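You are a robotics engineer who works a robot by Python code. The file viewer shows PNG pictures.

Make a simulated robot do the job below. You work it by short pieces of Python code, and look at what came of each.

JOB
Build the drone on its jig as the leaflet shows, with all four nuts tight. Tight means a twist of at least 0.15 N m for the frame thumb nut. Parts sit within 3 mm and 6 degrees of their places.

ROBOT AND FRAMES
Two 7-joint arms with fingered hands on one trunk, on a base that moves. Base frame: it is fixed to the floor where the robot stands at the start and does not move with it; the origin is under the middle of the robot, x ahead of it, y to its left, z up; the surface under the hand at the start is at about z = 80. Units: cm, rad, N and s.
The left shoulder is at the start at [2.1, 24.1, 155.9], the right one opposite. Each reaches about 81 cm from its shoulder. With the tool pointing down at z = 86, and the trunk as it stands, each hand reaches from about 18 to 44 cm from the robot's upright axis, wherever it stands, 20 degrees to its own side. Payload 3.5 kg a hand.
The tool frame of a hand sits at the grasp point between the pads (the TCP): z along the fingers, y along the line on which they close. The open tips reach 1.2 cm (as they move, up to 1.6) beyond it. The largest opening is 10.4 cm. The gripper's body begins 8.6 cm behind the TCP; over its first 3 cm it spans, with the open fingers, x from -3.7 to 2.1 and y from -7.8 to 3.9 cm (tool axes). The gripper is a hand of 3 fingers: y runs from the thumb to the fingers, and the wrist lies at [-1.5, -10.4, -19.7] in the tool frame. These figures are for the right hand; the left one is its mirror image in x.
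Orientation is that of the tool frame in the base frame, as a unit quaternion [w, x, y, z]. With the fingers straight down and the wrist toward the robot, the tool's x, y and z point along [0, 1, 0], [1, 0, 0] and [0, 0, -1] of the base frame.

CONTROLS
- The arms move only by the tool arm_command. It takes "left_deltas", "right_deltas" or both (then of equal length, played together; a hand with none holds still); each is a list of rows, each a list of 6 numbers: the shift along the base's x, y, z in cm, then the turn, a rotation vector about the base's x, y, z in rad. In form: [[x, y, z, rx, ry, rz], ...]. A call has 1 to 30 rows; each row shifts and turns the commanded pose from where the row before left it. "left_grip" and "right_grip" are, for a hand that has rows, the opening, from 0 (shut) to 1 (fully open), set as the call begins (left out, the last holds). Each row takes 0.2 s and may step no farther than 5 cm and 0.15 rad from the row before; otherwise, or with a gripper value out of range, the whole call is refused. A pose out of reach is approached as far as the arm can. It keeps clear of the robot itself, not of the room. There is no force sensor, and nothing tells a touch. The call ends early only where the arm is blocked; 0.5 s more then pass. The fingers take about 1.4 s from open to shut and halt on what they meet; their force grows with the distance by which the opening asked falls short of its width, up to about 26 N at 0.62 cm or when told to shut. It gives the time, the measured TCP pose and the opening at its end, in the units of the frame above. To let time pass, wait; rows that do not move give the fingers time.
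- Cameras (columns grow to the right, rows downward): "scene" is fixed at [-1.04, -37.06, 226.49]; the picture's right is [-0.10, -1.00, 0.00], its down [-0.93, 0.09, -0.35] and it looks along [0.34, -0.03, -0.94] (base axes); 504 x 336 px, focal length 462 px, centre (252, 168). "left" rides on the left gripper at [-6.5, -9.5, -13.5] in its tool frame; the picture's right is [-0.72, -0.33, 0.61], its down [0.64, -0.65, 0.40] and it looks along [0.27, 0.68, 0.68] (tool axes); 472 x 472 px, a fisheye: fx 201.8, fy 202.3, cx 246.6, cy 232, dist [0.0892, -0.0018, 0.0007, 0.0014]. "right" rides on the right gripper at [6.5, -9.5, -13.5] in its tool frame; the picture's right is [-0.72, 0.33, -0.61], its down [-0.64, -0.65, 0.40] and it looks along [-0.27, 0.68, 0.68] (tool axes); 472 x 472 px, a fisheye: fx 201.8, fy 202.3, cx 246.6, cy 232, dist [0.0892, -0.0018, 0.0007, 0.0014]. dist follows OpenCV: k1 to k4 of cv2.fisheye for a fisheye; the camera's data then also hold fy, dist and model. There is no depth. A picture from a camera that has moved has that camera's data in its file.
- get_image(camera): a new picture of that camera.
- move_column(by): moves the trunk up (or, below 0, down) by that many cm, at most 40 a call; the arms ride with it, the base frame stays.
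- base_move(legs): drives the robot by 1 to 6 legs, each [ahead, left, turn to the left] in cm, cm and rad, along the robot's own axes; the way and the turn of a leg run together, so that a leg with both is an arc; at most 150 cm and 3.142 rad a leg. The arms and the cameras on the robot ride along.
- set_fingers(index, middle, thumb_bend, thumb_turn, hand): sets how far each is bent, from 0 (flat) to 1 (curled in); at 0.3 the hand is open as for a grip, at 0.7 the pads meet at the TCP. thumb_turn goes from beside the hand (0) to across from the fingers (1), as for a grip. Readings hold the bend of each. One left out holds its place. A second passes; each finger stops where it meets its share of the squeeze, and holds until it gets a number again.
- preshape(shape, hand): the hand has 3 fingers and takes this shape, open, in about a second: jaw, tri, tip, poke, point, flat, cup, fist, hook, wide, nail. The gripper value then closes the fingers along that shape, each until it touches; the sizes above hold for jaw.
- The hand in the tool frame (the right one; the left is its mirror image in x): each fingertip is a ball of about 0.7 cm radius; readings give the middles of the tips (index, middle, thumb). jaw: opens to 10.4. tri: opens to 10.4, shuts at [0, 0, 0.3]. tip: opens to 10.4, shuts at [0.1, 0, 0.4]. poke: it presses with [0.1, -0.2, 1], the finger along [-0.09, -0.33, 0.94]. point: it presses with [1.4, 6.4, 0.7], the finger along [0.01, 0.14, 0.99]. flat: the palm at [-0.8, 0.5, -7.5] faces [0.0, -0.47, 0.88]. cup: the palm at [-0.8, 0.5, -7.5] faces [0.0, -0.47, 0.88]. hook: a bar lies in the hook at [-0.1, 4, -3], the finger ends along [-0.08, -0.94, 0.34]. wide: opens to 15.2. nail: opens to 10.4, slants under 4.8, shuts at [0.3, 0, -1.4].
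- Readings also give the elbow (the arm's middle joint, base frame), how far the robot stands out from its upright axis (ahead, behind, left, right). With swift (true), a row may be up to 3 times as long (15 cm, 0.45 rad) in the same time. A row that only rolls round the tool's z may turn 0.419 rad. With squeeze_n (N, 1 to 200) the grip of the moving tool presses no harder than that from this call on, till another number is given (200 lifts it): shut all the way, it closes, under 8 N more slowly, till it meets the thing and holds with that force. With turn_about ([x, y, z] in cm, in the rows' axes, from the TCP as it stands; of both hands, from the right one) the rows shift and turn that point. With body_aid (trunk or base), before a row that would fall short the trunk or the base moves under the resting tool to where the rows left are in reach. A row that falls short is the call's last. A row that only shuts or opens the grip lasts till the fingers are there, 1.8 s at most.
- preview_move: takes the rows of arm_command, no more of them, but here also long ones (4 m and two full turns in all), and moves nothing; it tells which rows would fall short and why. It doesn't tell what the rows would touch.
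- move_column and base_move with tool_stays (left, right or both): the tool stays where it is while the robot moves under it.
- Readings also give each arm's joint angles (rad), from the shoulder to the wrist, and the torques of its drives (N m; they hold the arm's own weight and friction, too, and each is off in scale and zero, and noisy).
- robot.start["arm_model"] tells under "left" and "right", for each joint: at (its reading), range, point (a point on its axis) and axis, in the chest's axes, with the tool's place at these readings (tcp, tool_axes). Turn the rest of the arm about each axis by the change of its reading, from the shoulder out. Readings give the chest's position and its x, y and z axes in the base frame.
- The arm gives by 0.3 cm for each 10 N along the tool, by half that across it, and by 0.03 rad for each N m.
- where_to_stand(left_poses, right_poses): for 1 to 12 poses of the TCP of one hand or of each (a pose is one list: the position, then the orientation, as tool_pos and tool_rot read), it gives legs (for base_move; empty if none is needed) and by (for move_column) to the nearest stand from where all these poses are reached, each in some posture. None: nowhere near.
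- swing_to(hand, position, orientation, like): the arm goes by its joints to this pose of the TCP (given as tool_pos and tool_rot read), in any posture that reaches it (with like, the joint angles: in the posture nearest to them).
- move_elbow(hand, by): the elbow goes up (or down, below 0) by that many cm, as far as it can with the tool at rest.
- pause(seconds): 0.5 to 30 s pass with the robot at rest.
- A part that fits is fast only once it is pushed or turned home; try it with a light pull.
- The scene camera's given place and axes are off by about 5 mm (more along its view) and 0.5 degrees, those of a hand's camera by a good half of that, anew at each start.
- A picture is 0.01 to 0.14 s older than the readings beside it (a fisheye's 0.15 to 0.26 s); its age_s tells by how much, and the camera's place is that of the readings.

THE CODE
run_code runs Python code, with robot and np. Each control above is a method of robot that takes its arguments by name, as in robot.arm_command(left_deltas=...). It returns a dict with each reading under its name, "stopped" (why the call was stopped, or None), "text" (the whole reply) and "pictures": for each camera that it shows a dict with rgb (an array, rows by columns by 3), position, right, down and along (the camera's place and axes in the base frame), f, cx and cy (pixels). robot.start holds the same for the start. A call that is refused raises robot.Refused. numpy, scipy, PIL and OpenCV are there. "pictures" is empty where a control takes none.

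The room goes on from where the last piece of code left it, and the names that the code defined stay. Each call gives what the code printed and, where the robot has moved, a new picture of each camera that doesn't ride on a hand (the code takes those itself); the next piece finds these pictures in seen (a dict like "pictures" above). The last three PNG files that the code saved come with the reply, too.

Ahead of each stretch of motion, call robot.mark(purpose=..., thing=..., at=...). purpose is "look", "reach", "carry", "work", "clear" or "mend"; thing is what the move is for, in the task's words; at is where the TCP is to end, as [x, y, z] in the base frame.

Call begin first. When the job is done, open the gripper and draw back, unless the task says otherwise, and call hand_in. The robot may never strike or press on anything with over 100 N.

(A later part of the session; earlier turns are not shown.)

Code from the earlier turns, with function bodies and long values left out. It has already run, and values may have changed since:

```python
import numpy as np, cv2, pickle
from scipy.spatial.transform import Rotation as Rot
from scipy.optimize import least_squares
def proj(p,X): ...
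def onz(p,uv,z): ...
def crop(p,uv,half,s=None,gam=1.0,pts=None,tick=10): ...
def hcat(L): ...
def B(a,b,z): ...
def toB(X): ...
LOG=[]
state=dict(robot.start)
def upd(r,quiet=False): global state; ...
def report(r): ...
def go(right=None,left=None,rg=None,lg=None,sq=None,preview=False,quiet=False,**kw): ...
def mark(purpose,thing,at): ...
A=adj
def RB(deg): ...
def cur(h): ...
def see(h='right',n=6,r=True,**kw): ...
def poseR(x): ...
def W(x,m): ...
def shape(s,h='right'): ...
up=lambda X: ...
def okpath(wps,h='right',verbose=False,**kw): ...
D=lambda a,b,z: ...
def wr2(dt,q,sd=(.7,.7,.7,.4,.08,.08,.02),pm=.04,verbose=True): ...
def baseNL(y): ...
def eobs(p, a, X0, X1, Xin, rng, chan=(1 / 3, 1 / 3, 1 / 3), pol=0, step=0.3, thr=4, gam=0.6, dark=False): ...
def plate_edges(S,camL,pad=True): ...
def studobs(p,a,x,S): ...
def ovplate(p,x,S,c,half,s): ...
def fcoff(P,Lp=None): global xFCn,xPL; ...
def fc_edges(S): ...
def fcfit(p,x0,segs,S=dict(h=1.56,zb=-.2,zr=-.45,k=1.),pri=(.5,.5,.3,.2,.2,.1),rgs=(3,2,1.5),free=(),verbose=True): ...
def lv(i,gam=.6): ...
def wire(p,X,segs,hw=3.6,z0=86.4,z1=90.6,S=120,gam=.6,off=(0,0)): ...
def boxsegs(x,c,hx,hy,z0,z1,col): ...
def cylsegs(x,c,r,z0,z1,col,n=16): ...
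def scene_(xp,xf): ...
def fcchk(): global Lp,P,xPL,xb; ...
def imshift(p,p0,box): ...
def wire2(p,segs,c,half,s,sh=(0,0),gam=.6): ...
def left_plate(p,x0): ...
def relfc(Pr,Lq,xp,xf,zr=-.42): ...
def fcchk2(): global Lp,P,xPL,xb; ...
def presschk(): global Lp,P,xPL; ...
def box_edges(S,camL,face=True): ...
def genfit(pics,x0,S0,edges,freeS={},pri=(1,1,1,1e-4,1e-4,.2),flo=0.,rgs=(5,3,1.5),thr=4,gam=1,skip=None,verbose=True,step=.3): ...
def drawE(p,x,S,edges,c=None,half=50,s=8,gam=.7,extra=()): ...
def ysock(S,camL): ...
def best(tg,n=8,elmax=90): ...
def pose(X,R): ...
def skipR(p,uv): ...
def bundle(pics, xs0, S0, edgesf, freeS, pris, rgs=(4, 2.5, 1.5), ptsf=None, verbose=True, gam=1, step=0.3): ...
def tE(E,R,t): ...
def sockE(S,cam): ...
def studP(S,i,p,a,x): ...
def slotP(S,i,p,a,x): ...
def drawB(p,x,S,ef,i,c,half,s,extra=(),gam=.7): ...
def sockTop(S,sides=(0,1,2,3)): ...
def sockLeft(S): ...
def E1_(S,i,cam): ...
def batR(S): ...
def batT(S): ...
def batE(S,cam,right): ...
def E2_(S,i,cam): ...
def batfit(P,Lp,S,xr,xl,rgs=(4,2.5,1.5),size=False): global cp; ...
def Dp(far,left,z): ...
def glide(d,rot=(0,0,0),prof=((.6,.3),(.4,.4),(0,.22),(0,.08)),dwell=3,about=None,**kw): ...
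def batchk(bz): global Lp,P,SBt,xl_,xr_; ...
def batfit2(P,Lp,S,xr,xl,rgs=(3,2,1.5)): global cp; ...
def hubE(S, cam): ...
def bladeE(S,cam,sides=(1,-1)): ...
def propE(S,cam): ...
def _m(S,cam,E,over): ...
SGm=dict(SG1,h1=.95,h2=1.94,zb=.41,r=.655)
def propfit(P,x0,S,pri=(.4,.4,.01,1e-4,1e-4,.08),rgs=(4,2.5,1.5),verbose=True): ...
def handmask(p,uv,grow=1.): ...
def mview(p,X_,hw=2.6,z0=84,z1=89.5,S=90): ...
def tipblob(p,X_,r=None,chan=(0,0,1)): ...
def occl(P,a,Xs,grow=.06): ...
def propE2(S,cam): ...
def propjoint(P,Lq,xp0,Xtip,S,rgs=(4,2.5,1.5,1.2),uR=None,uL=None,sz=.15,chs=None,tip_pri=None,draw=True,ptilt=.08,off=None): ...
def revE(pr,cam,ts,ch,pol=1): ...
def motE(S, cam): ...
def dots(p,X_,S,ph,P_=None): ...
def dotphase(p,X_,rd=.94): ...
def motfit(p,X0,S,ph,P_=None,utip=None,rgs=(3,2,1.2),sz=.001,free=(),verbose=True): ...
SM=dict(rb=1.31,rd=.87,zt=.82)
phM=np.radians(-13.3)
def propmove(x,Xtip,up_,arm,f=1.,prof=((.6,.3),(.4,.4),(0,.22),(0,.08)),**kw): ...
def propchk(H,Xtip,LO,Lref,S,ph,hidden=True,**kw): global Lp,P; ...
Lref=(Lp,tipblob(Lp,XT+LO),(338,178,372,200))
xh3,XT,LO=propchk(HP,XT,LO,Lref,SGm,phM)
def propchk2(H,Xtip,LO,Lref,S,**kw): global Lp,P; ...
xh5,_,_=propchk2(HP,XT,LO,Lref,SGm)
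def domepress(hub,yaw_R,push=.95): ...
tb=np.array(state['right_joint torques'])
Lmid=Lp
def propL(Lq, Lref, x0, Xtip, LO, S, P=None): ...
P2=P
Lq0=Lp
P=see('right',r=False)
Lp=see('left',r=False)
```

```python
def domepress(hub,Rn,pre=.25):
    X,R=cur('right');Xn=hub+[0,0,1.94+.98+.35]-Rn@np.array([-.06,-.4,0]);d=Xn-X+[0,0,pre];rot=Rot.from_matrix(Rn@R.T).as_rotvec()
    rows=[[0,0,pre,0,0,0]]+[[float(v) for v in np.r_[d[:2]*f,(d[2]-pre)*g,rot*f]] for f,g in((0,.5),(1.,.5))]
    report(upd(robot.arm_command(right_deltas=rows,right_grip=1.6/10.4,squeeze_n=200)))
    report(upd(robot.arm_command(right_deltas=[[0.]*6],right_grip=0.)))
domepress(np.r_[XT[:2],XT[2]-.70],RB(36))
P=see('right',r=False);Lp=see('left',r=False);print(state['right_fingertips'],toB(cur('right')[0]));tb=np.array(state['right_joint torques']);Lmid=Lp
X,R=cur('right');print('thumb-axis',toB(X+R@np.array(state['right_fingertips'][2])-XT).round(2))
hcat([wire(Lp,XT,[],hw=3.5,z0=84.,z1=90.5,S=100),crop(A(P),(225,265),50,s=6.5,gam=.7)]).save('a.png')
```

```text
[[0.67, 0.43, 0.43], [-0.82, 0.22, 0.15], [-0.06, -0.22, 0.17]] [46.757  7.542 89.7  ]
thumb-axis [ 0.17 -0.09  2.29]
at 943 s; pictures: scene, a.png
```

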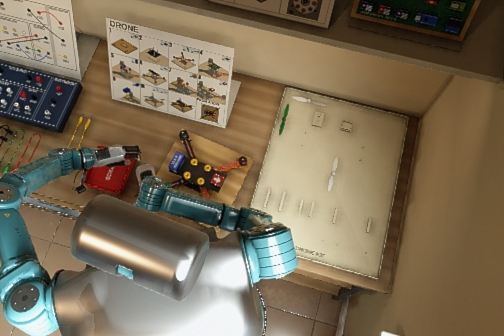

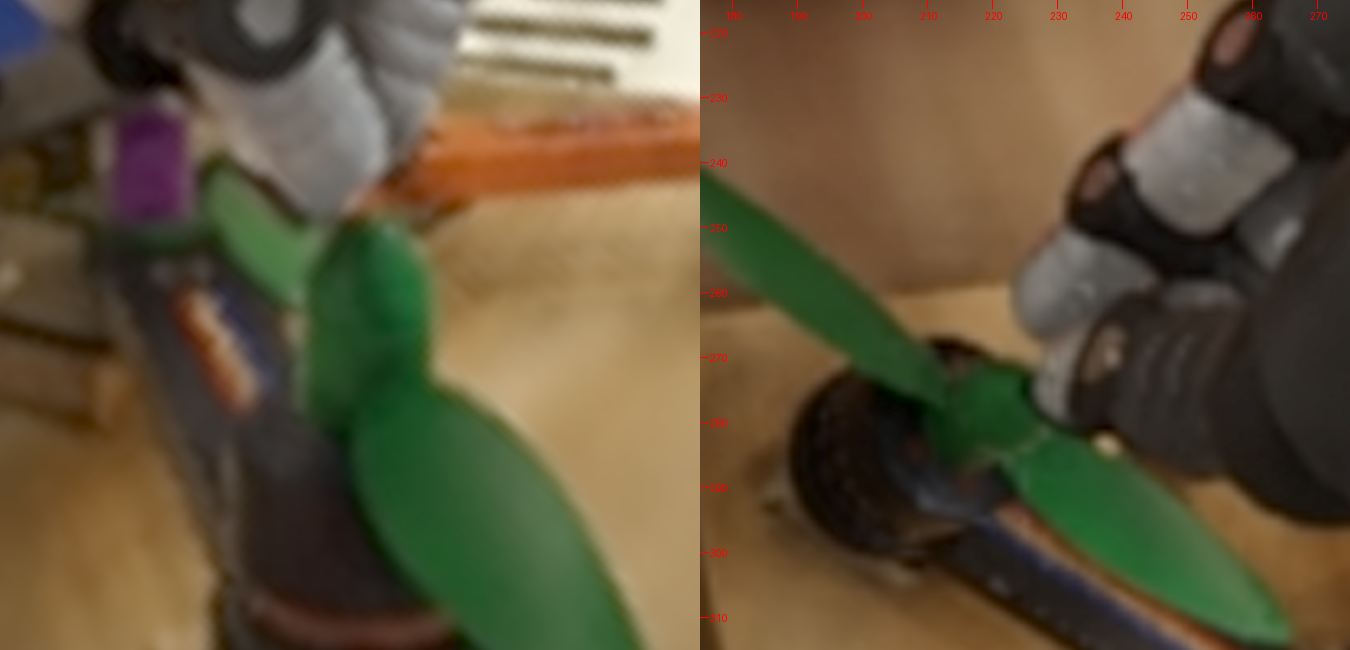

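```python
sh=imshift(Lp,Lref[0],Lref[2])[:2]
x0=np.r_[XT[:2],XT[2]-.7,0,0,np.radians(126.5)]
xs6,XT6,LO6=propjoint(P,Lp,x0,XT,SGm,uR=False,uL=Lref[1]+sh,off=LO,tip_pri=(.2,.2,.1),ptilt=.02)
X,R=cur('right');print([toB(X+R@np.array(t)-xs6[:3]).round(2) for t in state['right_fingertips']])
Xm6,_,_=motfit(Lp,XT6+LO6-[0,0,.82],SM,phM,P);print(toB(Xm6-LO6-xs6[:3]))
```

```text
hub-tip [-0.03  0.14 -0.77] sd [0.03 0.18 0.07] tilt [1.3 1.8] yaw 126.8 in tool [ 0.35 -0.41  3.27] tip [46.25  7.43 87.21] loff [-0.12  0.6   0.24] n [63, 53] tipres [-0.  0. -0. -0.]
[array([0.49, 0.76, 2.84]), array([ 1.2 , -0.56,  3.12]), array([ 0.4 , -0.21,  3.1 ])]
555 motor [45.838  8.291 86.627] {} edges 17 dots 0 ph -13.3 med 0.24
[-0.253  0.119 -0.046]
at 943 s; pictures: a.png
```

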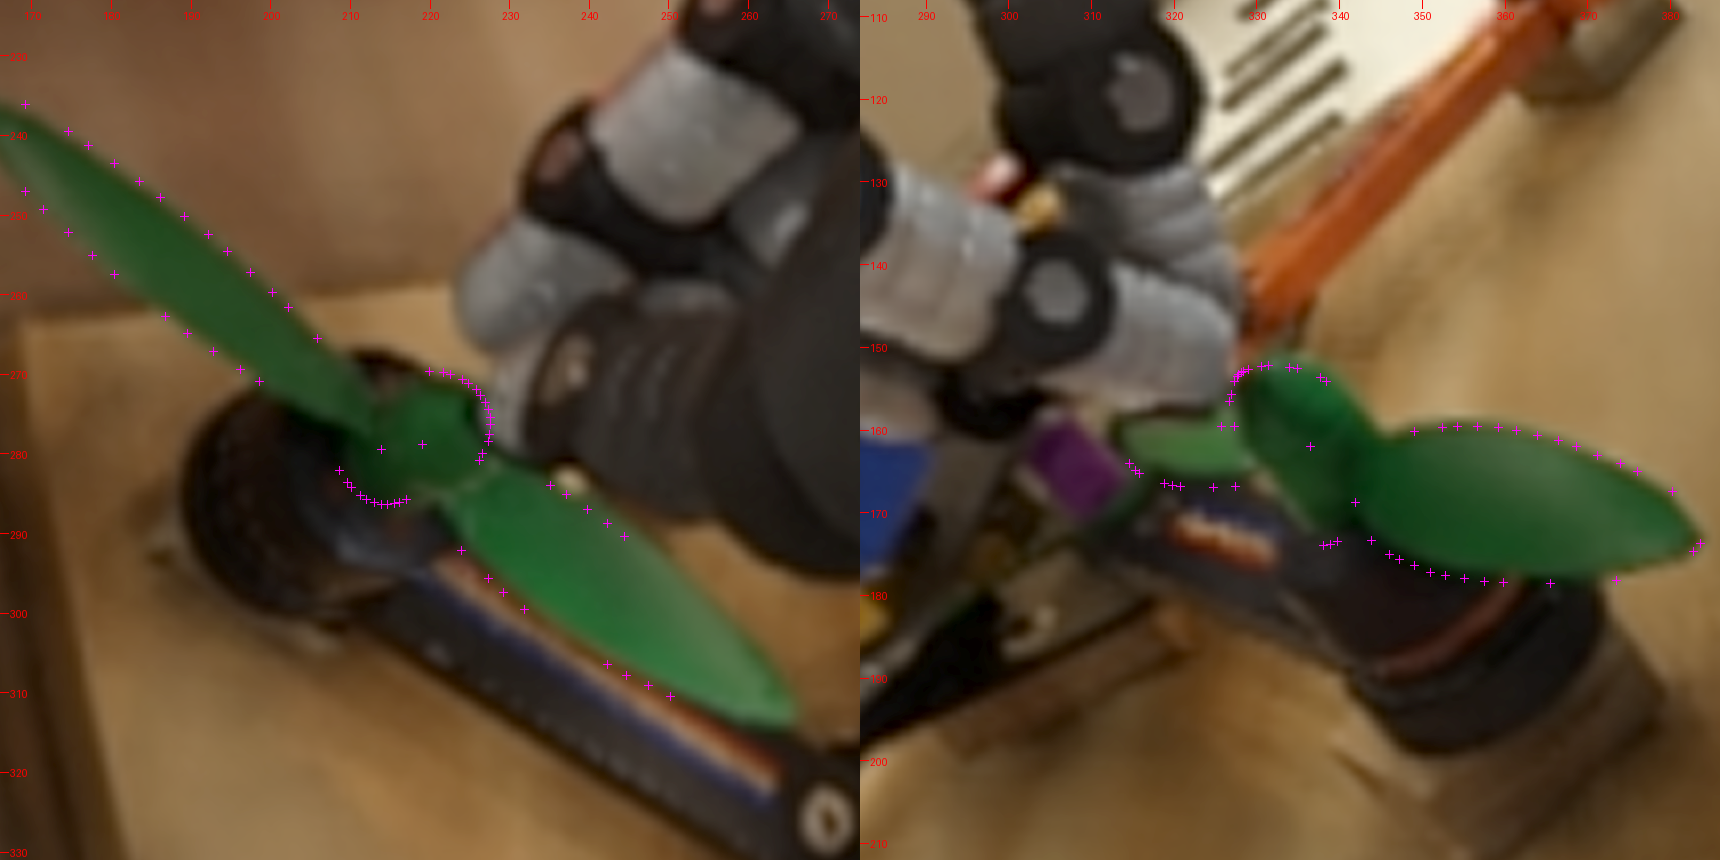

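```python
glide(D(-.17,.2,-1.6),prof=((.7,.15),(.3,.2),(0,.25),(0,.22),(0,.18)))
P=see('right',r=False);Lp=see('left',r=False);print(state['right_fingertips'],toB(cur('right')[0]))
wr2(np.array(state['right_joint torques'])-tb,state['right_joint angles'])
for q in(Lmid,Lp):print(q['i'],'blade',imshift(q,LOG[549],(358,158,386,180)).round(2),'root',imshift(q,LOG[549],(346,160,360,181)).round(2),'motor',imshift(q,LOG[549],(340,184,380,204)).round(2))
hcat([wire(q,XT,[],hw=3.5,z0=84.,z1=90.5,S=90) for q in(Lmid,Lp)]+[crop(A(P),(225,265),50,s=5.8,gam=.7)]).save('a.png')
```

```text
[[0.76, -0.07, 0.24], [-1.02, -0.77, -0.2], [-0.04, 1.35, -0.5]] [46.55   7.767 88.244]
F [-1.2 -3.  -2.5] M [-0.002 -0.002 -0.024] sdMz 0.037 res [-0.09 -0.27 -0.03 -0.06 -0.01 -0.   -0.  ]
555 blade [ 0.28 -0.09  1.  ] root [0.1  0.09 0.95] motor [0.15 0.04 1.  ]
557 blade [0.14 0.07 0.99] root [0.08 0.1  1.04] motor [0.07 0.09 0.98]
at 946 s; pictures: scene, a.png
```

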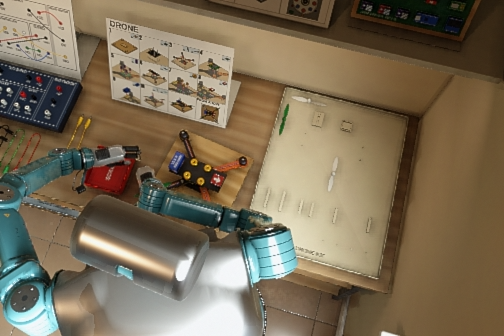

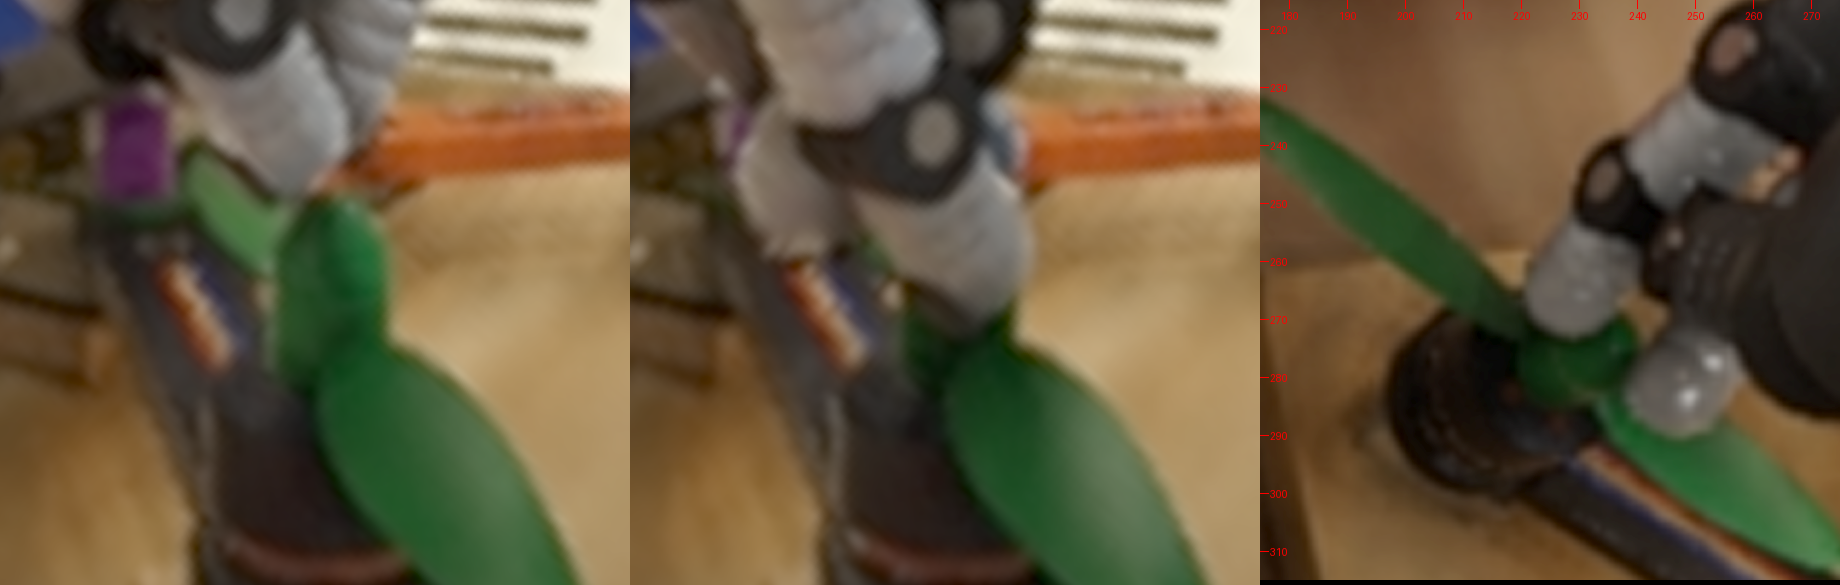

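```python
X,R=cur('right');mark('mend','green propeller',X+[0,0,2])
report(upd(robot.arm_command(right_deltas=[[0,0,1.,0,0,0],[0,0,1.,0,0,0]])))
report(upd(robot.arm_command(right_deltas=[[0.]*6],right_grip=3/10.4,squeeze_n=20)));print(state['right_fingertips'],state['right_bend'])
```

```text
[[0.64, 0.1, -0.2], [-1.02, -0.33, -0.69], [0.0, 1.17, -0.74]] [0.74, 0.76, 0.78, 1.0]
at 952 s; pictures: scene
```

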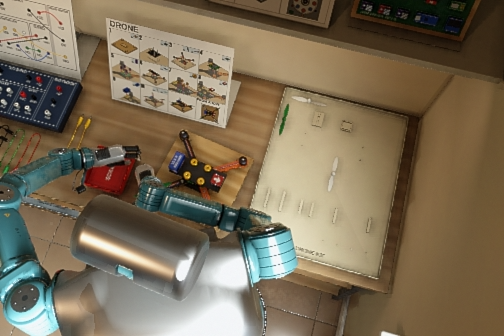

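```python
P=see('right',r=False);Lp=see('left',r=False);print(state['text'][:1500]);
hcat([wire(Lp,XT,[],hw=6,z0=86.,z1=98,S=65),crop(A(P),(265,255),65,s=6,gam=.7)]).save('a.png')
```

```text
time_s: 0.0
left_tool_pos: [27.98, -4.23, 109.22]
left_tool_rot: [0.0, 0.708, 0.707, 0.0]
left_width: 10.36
left_shape: jaw
left_bend: [0.3, 0.3, 0.3, 0.97]
left_fingertips: [[-0.65, 5.77, 0.36], [1.15, 5.91, 0.44], [0.01, -5.88, 0.25]]
left_joint angles: [0.15, 0.061, -1.192, 1.778, -0.436, -1.531, 1.169]
left_joint torques: [3.88, -4.82, 1.02, 4.98, -0.47, 0.25, 0.11]
left_elbow: [7.87, 23.38, 126.1]
right_tool_pos: [33.94, -45.15, 111.53]
right_tool_rot: [0.0, 0.707, 0.707, -0.001]
right_width: 10.37
right_shape: jaw
right_bend: [0.3, 0.3, 0.3, 0.97]
right_fingertips: [[0.6, 5.78, 0.25], [-1.06, 5.9, 0.34], [0.02, -5.92, 0.25]]
right_joint angles: [-0.457, 0.897, 0.14, 1.838, 0.766, -0.749, 0.178]
right_joint torques: [3.57, 9.76, 7.13, 2.23, -0.03, 0.67, 0.03]
right_elbow: [-3.59, -47.72, 138.39]
trunk travel left (down, up): [-65.4, 10.1]
robot x, y, heading: [0.24, -0.01, -0.003]
stands out: [41.6, 24.0, 30.5, 54.8]
chest position: [0.02, 0.04, 156.08]
chest axes: [[1.0, 0.0, -0.0022], [0.0, 1.0, 0.0], [0.0022, 0.0, 1.0]]
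at 954 s; pictures: a.png
```

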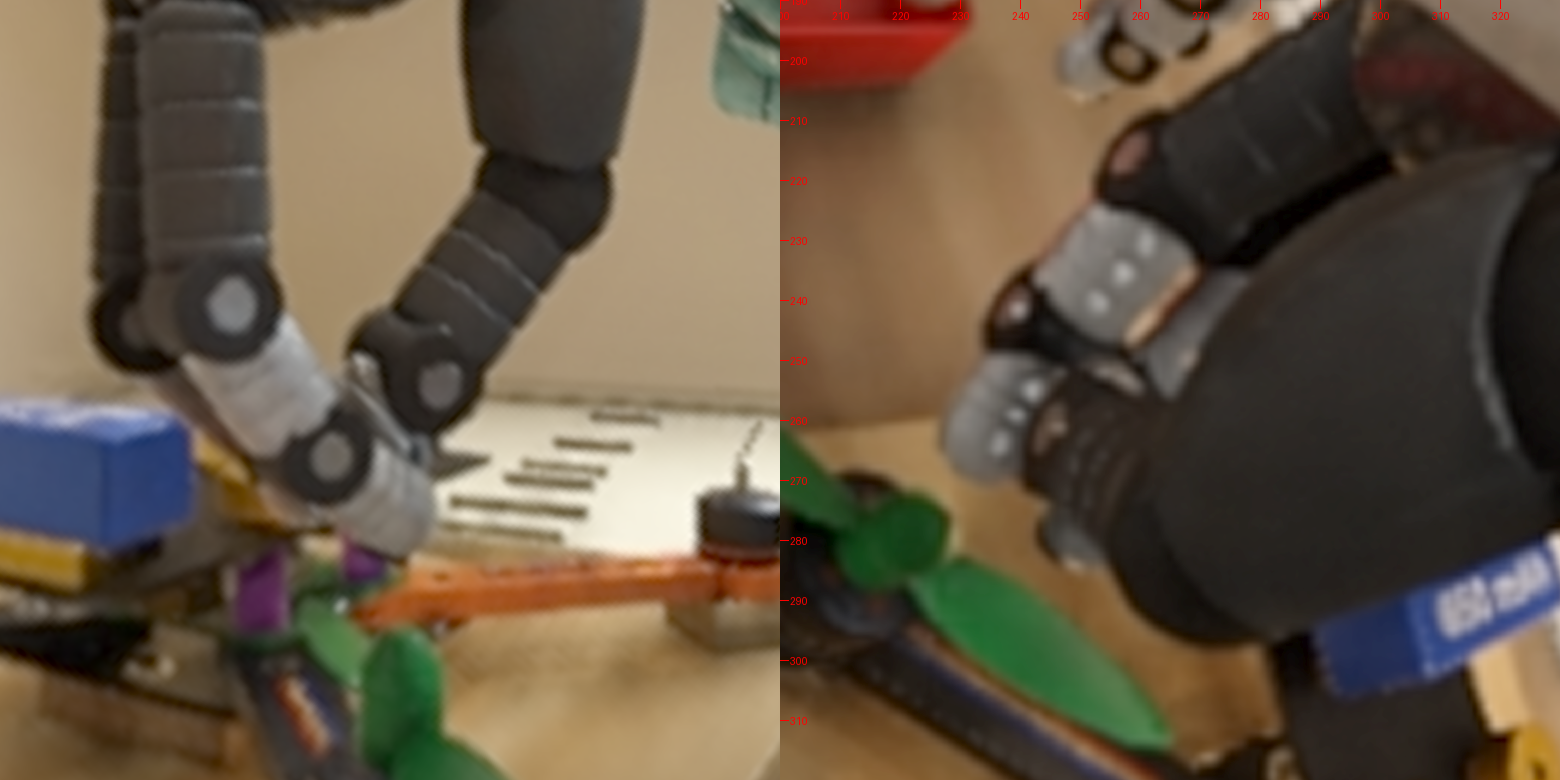

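```python
r=upd(robot.arm_command(right_deltas=[[0.]*6],right_grip=6/10.4,squeeze_n=200));report(r);print(state['right_fingertips'],state['right_bend'],state['right_width'])
```

```text
[[0.84, 3.76, 0.35], [-0.89, 3.69, 0.41], [0.1, -3.72, 0.33]] [0.47, 0.47, 0.47, 1.0] 5.99
at 959 s; pictures: scene
```

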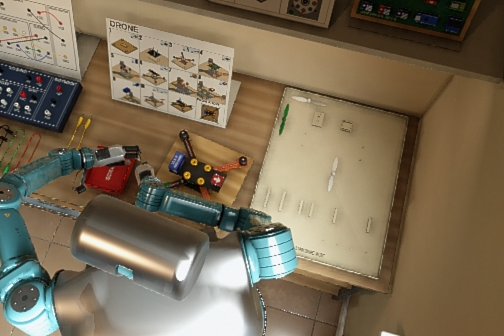

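```python
mark('work','green propeller',np.r_[XT[:2],89.4])
shape('poke');print(state['right_fingertips'])
P=see('right',r=False);Lp=see('left',r=False);tb=np.array(state['right_joint torques'])
sh=imshift(Lp,Lref[0],Lref[2])[:2]
xs6,XT6,LO6=propjoint(P,Lp,xs6,XT,SGm,uR=False,uL=Lref[1]+sh,off=LO,tip_pri=(.2,.2,.1),ptilt=.02,draw=False)
X,R=cur('right');print([toB(X+R@np.array(t)-xs6[:3]).round(2) for t in state['right_fingertips']])
hcat([wire(Lp,XT,[],hw=4,z0=86.,z1=94,S=95),crop(A(P),(230,265),50,s=7.5,gam=.7)]).save('a.png')
```

```text
[[0.2, 0.42, 0.38], [-0.84, -0.38, -4.63], [0.95, -0.03, -3.93]]
hub-tip [ 0.04 -0.09 -0.86] sd [0.03 0.17 0.07] tilt [0.2 1.4] yaw 127.7 in tool [-0.03 -0.16  3.76] tip [46.39  7.6  87.14] loff [-0.17  0.13  0.18] n [73, 55] tipres [-0.  -0.  -0.3 -0.3]
[array([0.34, 0.53, 3.38]), array([ 0.33, -0.77,  8.39]), array([-0.45,  0.88,  7.69])]
at 960 s; pictures: scene, a.png
```

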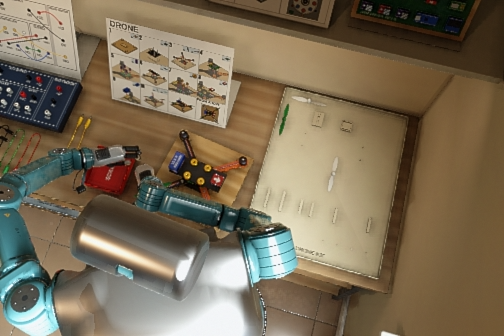

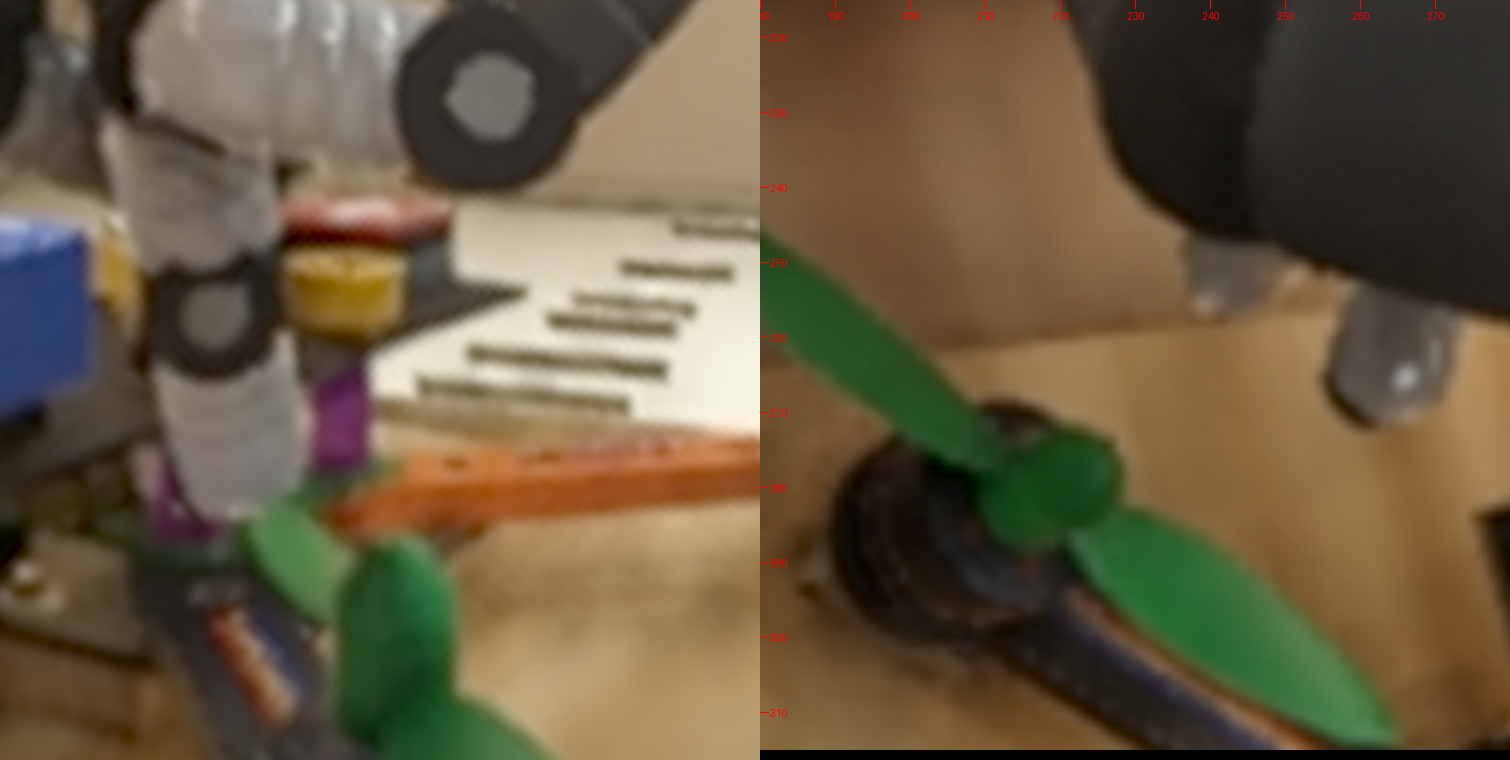

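```python
P=see('right',r=False);Lp=see('left',r=False);print(state['right_fingertips'],state['time_s']);tb=np.array(state['right_joint torques'])
X,R=cur('right');print([toB(X+R@np.array(t)-xs6[:3]).round(2) for t in state['right_fingertips']])
c=X+R@np.array(state['right_fingertips'][0])
hcat([wire(Lp,XT,cylsegs(up(c+LO6),(0,0),.7,0,0,(255,0,255)),hw=4,z0=86.,z1=94,S=95),crop(A(P),(230,265),50,s=7.5,gam=.7,pts=[proj(A(P),c)])]).save('a.png')
```

```text
[[0.2, 0.42, 0.38], [-0.84, -0.38, -4.63], [0.95, -0.03, -3.93]] 960.3
[array([0.34, 0.53, 3.38]), array([ 0.33, -0.77,  8.39]), array([-0.45,  0.88,  7.69])]
at 960 s; pictures: a.png
```

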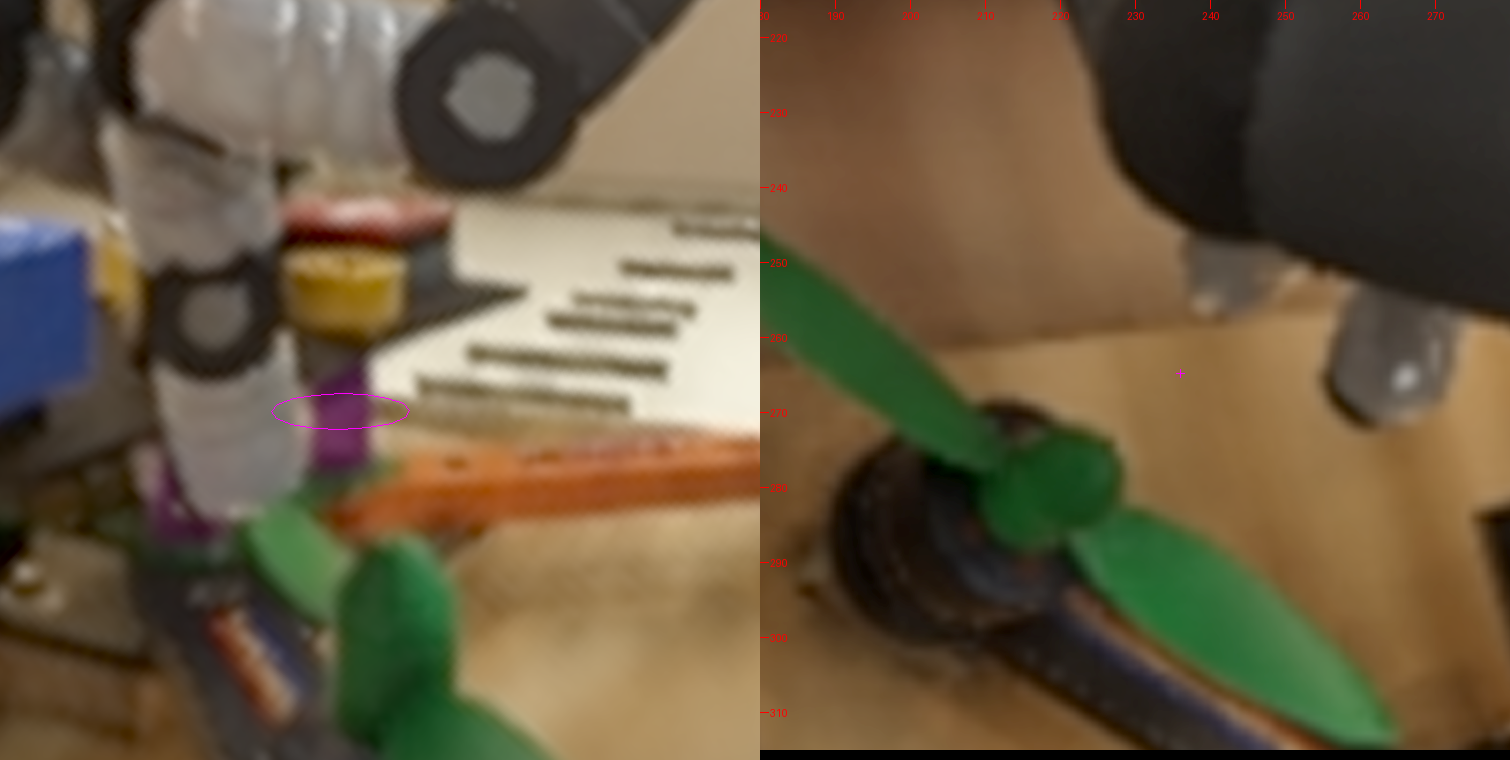

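```python
c=X+R@np.array([.16,.03,.34]);d=xs6[:3]+[0,0,1.94+.7+.25]-c;print(toB(d))
glide(d,prof=((.6,.5),(.4,.5)))
P=see('right',r=False);Lp=see('left',r=False);print(state['right_fingertips']);tb=np.array(state['right_joint torques']);Lmid=Lp
X,R=cur('right');c=X+R@np.array(state['right_fingertips'][0]);sh=imshift(Lp,Lref[0],Lref[2])[:2]
xs6,XT6,LO6=propjoint(P,Lp,xs6,XT,SGm,uR=False,uL=Lref[1]+sh,off=LO,tip_pri=(.2,.2,.1),ptilt=.02,draw=False);print(toB(c-xs6[:3]))
hcat([wire(Lp,XT,cylsegs(up(c+LO6),(0,0),.7,0,0,(255,0,255)),hw=4,z0=86.,z1=94,S=95),crop(A(P),(230,265),50,s=7.5,gam=.7,pts=[proj(A(P),c)])]).save('a.png')
```

```text
[-0.052 -0.269 -0.533]
[[0.27, 0.14, 0.34], [-0.83, -0.37, -4.76], [0.6, -0.33, -4.06]]
hub-tip [-0.02 -0.03 -0.85] sd [0.03 0.17 0.07] tilt [-0.1  2.5] yaw 127.2 in tool [0.12 0.04 3.27] tip [46.4   7.61 87.14] loff [-0.21  0.23  0.23] n [53, 54] tipres [-0.  -0.  -0.3 -0.2]
[-0.     0.184  2.925]
at 961 s; pictures: scene, a.png
```

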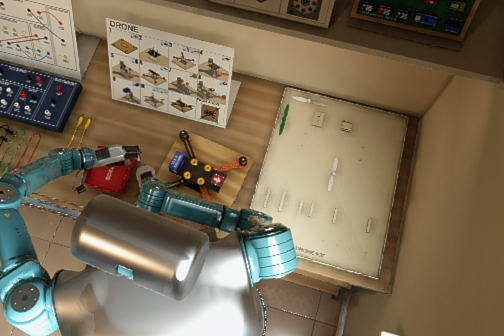

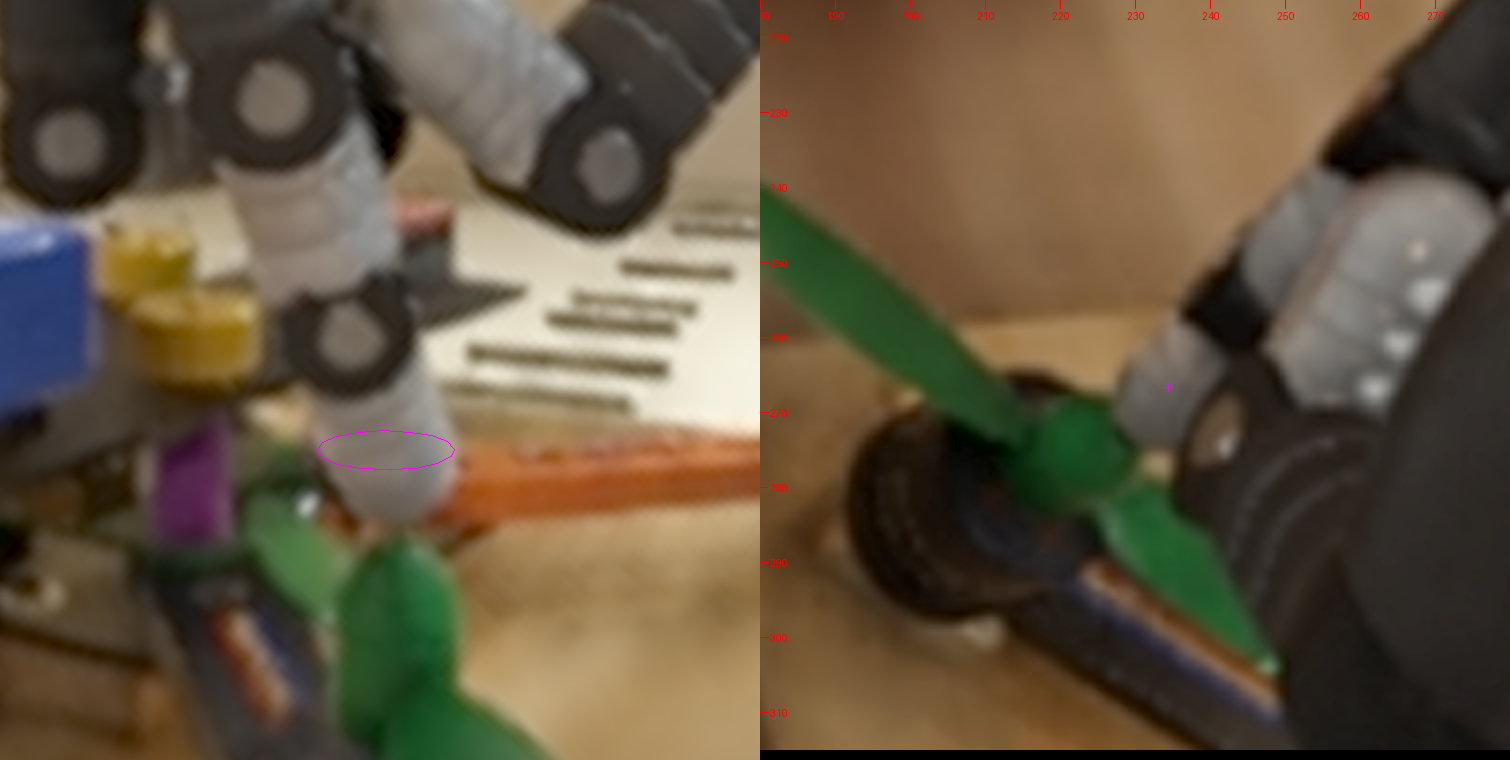

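```python
glide(D(0,-.14,-1.45),prof=((1,.17),(0,.25),(0,.25),(0,.2),(0,.13)))
P=see('right',r=False);Lp=see('left',r=False);print(state['right_fingertips'],toB(cur('right')[0]))
wr2(np.array(state['right_joint torques'])-tb,state['right_joint angles'])
for q in(Lmid,Lp):print(q['i'],'blade',imshift(q,LOG[549],(358,158,386,180)).round(2),'root',imshift(q,LOG[549],(346,160,360,181)).round(2),'motor',imshift(q,LOG[549],(340,184,380,204)).round(2))
hcat([wire(q,XT,[],hw=3.5,z0=84.,z1=90.5,S=90) for q in(Lmid,Lp)]+[crop(A(P),(225,265),50,s=5.8,gam=.7)]).save('a.png')
```

```text
[[0.23, -0.2, 0.18], [-0.83, -0.37, -4.76], [0.6, -0.33, -4.06]] [46.714  7.48  88.988]
F [ -6.   -1.2 -15.7] M [-0.002 -0.013 -0.123] sdMz 0.038 res [-1.67  0.41 -1.    0.31 -0.06  0.02  0.  ]
565 blade [0.13 0.05 1.01] root [ 0.1  -0.11  0.89] motor [ 0.14 -0.05  1.01]
567 blade [0.19 0.13 0.99] root [-0.29  0.01  0.89] motor [0.04 0.17 0.98]
at 963 s; pictures: scene, a.png
```

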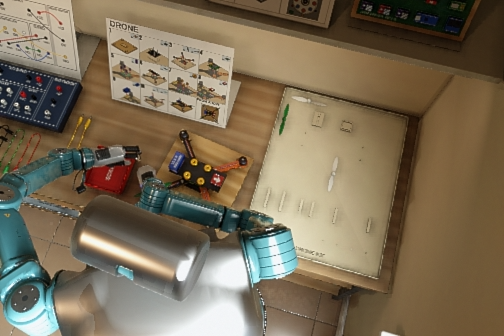

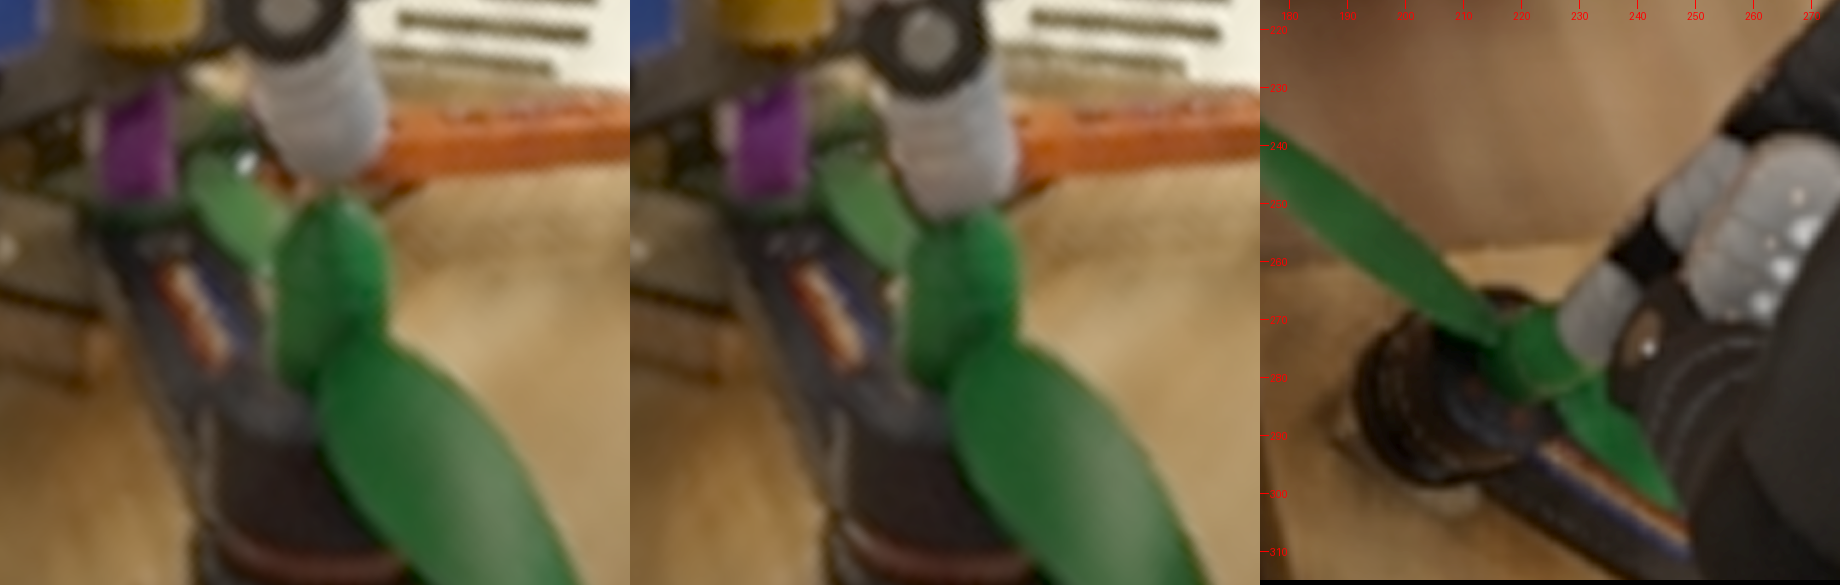

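```python
glide(D(.12,.05,-.65),prof=((.5,.5),(.5,.5)))
P=see('right',r=False);Lp=see('left',r=False);print(state['right_fingertips'],toB(cur('right')[0]))
wr2(np.array(state['right_joint torques'])-tb,state['right_joint angles'])
for q in(Lp,):print(q['i'],'blade',imshift(q,LOG[549],(358,158,386,180)).round(2),'root',imshift(q,LOG[549],(346,160,360,181)).round(2),'motor',imshift(q,LOG[549],(340,184,380,204)).round(2))
hcat([wire(q,XT,[],hw=3.5,z0=84.,z1=90.5,S=90) for q in(Lmid,Lp)]+[crop(A(P),(225,265),50,s=5.8,gam=.7)]).save('a.png')
```

```text
[[0.32, -0.36, 0.2], [-0.83, -0.37, -4.76], [0.6, -0.33, -4.06]] [46.913  7.542 88.951]
F [ -7.7  -0.1 -24.1] M [ 0.005 -0.018 -0.102] sdMz 0.038 res [-2.86  1.01 -1.4   0.61 -0.09  0.04  0.  ]
569 blade [0.29 1.02 1.  ] root [0.18 0.52 0.84] motor [0.03 0.81 1.  ]
at 965 s; pictures: scene, a.png
```

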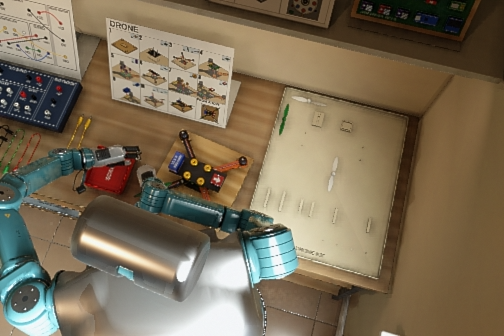

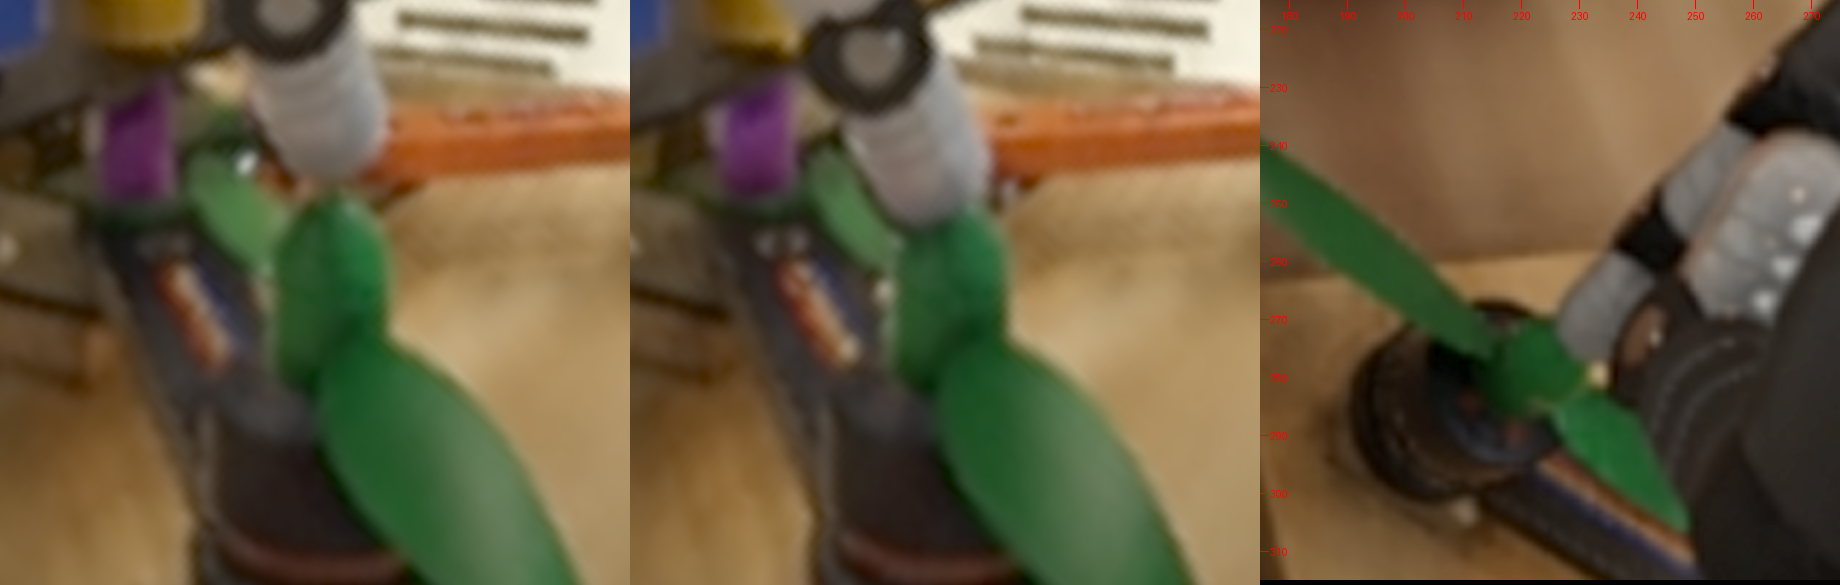

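```python
SW=dict(SGm,sg=-1,ch=(.1,.2,.7))
wp2=[LOG[i] for i in(52,53,129,131,18,23)]
SW2,xw2,_=genfit(wp2,np.r_[B(68.7,-46.6,80.45),0,0,0],SW,propE,freeS=dict(r=.03,h2=.1,p0=.2,p1=.05,zb=.1,Rt=.1,w0=.05,w1=.05,w2=.05,w3=.05,w4=.05,w5=.05),pri=(.5,.5,.03,1e-4,1e-4,.05),flo=.08,rgs=(4,2.5,1.5),thr=1.5,step=.35,verbose=False)
print(toB(xw2[:3]),np.degrees(xw2[5]),{k:round(float(v),2) for k,v in SW2.items() if k not in('ch','ts')})
hcat([drawE(LOG[i],xw2,SW2,propE,half=50,s=6) for i in(52,18,131)]).save('a.png')
X,R=cur('right');mark('clear','green propeller',X+[0,0,3])
Xg=np.r_[xw2[:2],81.68]-RB(90)@np.array([-.05,.1,0])
wps=[(X+[0,0,5],R),(B(52,-8,95.5),RB(50)),(B(64,-38,92),RB(85)),(Xg+[0,0,3.2],RB(90)),(Xg,RB(90))]
print(okpath(wps,verbose=True))
```

```text
[ 68.62  -46.613  80.482] -0.4067668269896805 {'r': 0.69, 'h1': 0.95, 'h2': 1.86, 'e': 2.0, 'f': 0.7, 'sg': -1.0, 'p0': 0.31, 'p1': -0.06, 'zb': 0.36, 'Rt': 6.39, 'w0': 0.57, 'w1': 0.7, 'w2': 0.75, 'w3': 0.69, 'w4': 0.55, 'w5': 0.4}
19 ['every row is in reach']
True
at 965 s; pictures: scene, a.png
```

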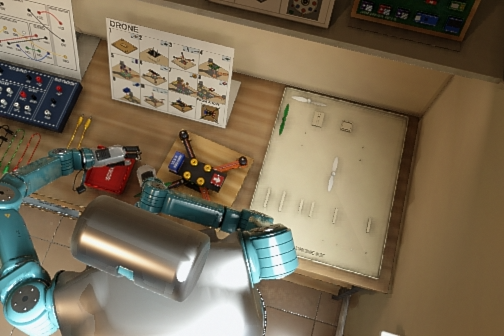

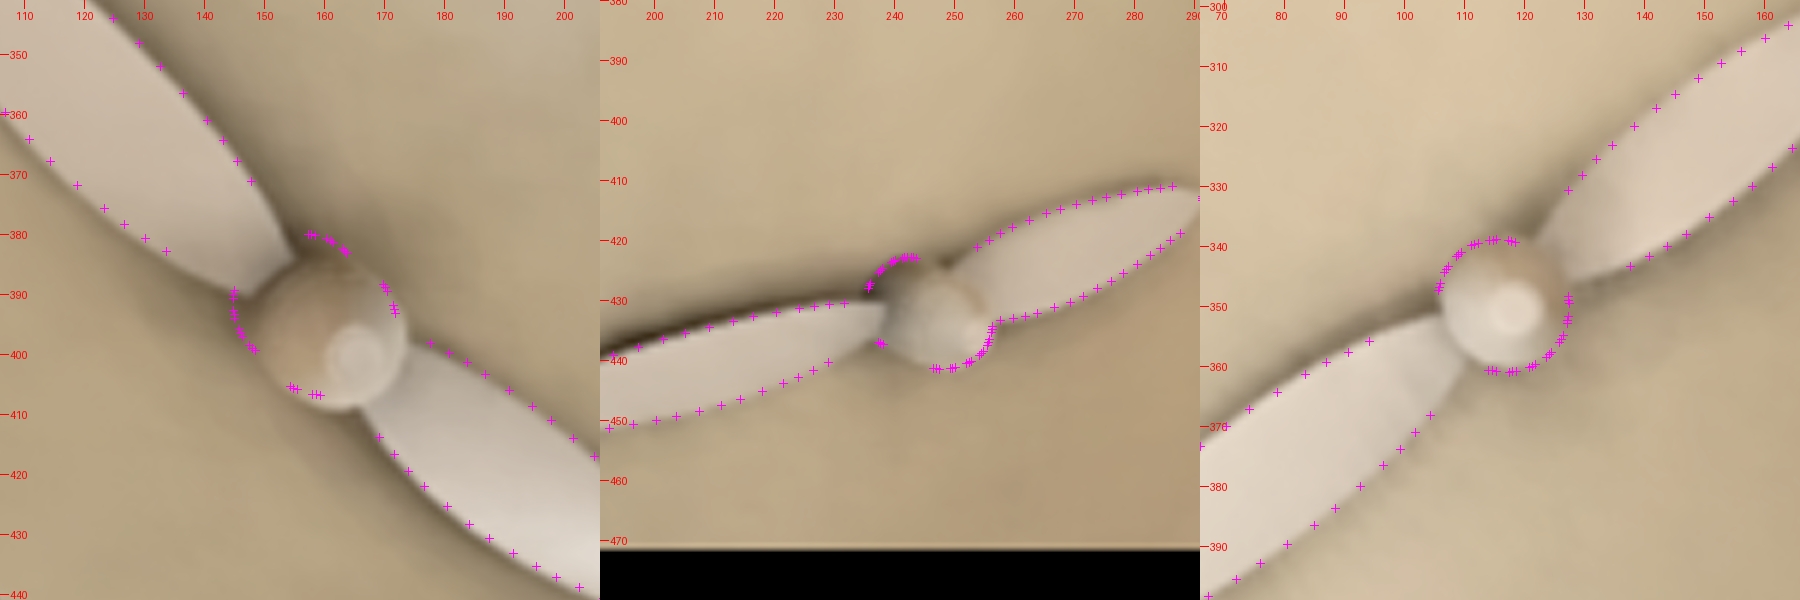

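```python
report(upd(robot.arm_command(right_deltas=[[0,0,1.4,0,0,0],[0,0,2.2,0,0,0],[0,0,1.4,0,0,0]])))
shape('tri')
mark('reach','white propeller',Xg)
wps=[(B(52,-8,95.5),RB(50)),(B(64,-38,92),RB(85)),(Xg+[0,0,3.2],RB(90))]
if okpath(wps):
    go(right=wps,rg=2.4/10.4,sq=13,dwell=3)
    P=see('right');print(toB(cur('right')[0]),state['right_fingertips'])
    SWm=dict(SGm,sg=-1,ch=(.1,.2,.7))
    xp=propfit(P,xw2,SWm)
    drawE(P,xp,SWm,propE,half=70,s=6.5).save('a.png')
```

```text
right B [ 68.535 -46.497  84.79 ] rot/down [-0.2  0.1 89.8] w 2.46 elbow [ 46.7 -57.  119.9] q [0.204, 1.276, -0.66, 1.072, 2.297, -1.038, -1.854]
t 971.0 chest [ 16.5 -13.7 130.2] [8.36, -19.46, 0.132]
[ 68.564 -46.459  84.782] [[0.89, 1.93, 0.3], [-0.91, 1.89, 0.36], [-0.06, -1.9, 0.26]]
570 prop [ 68.643 -46.541  80.481] tilt [ 0. -0.] yaw -0.8 in tool [-0.08 -0.07  4.3 ]
at 971 s; pictures: scene, a.png
```

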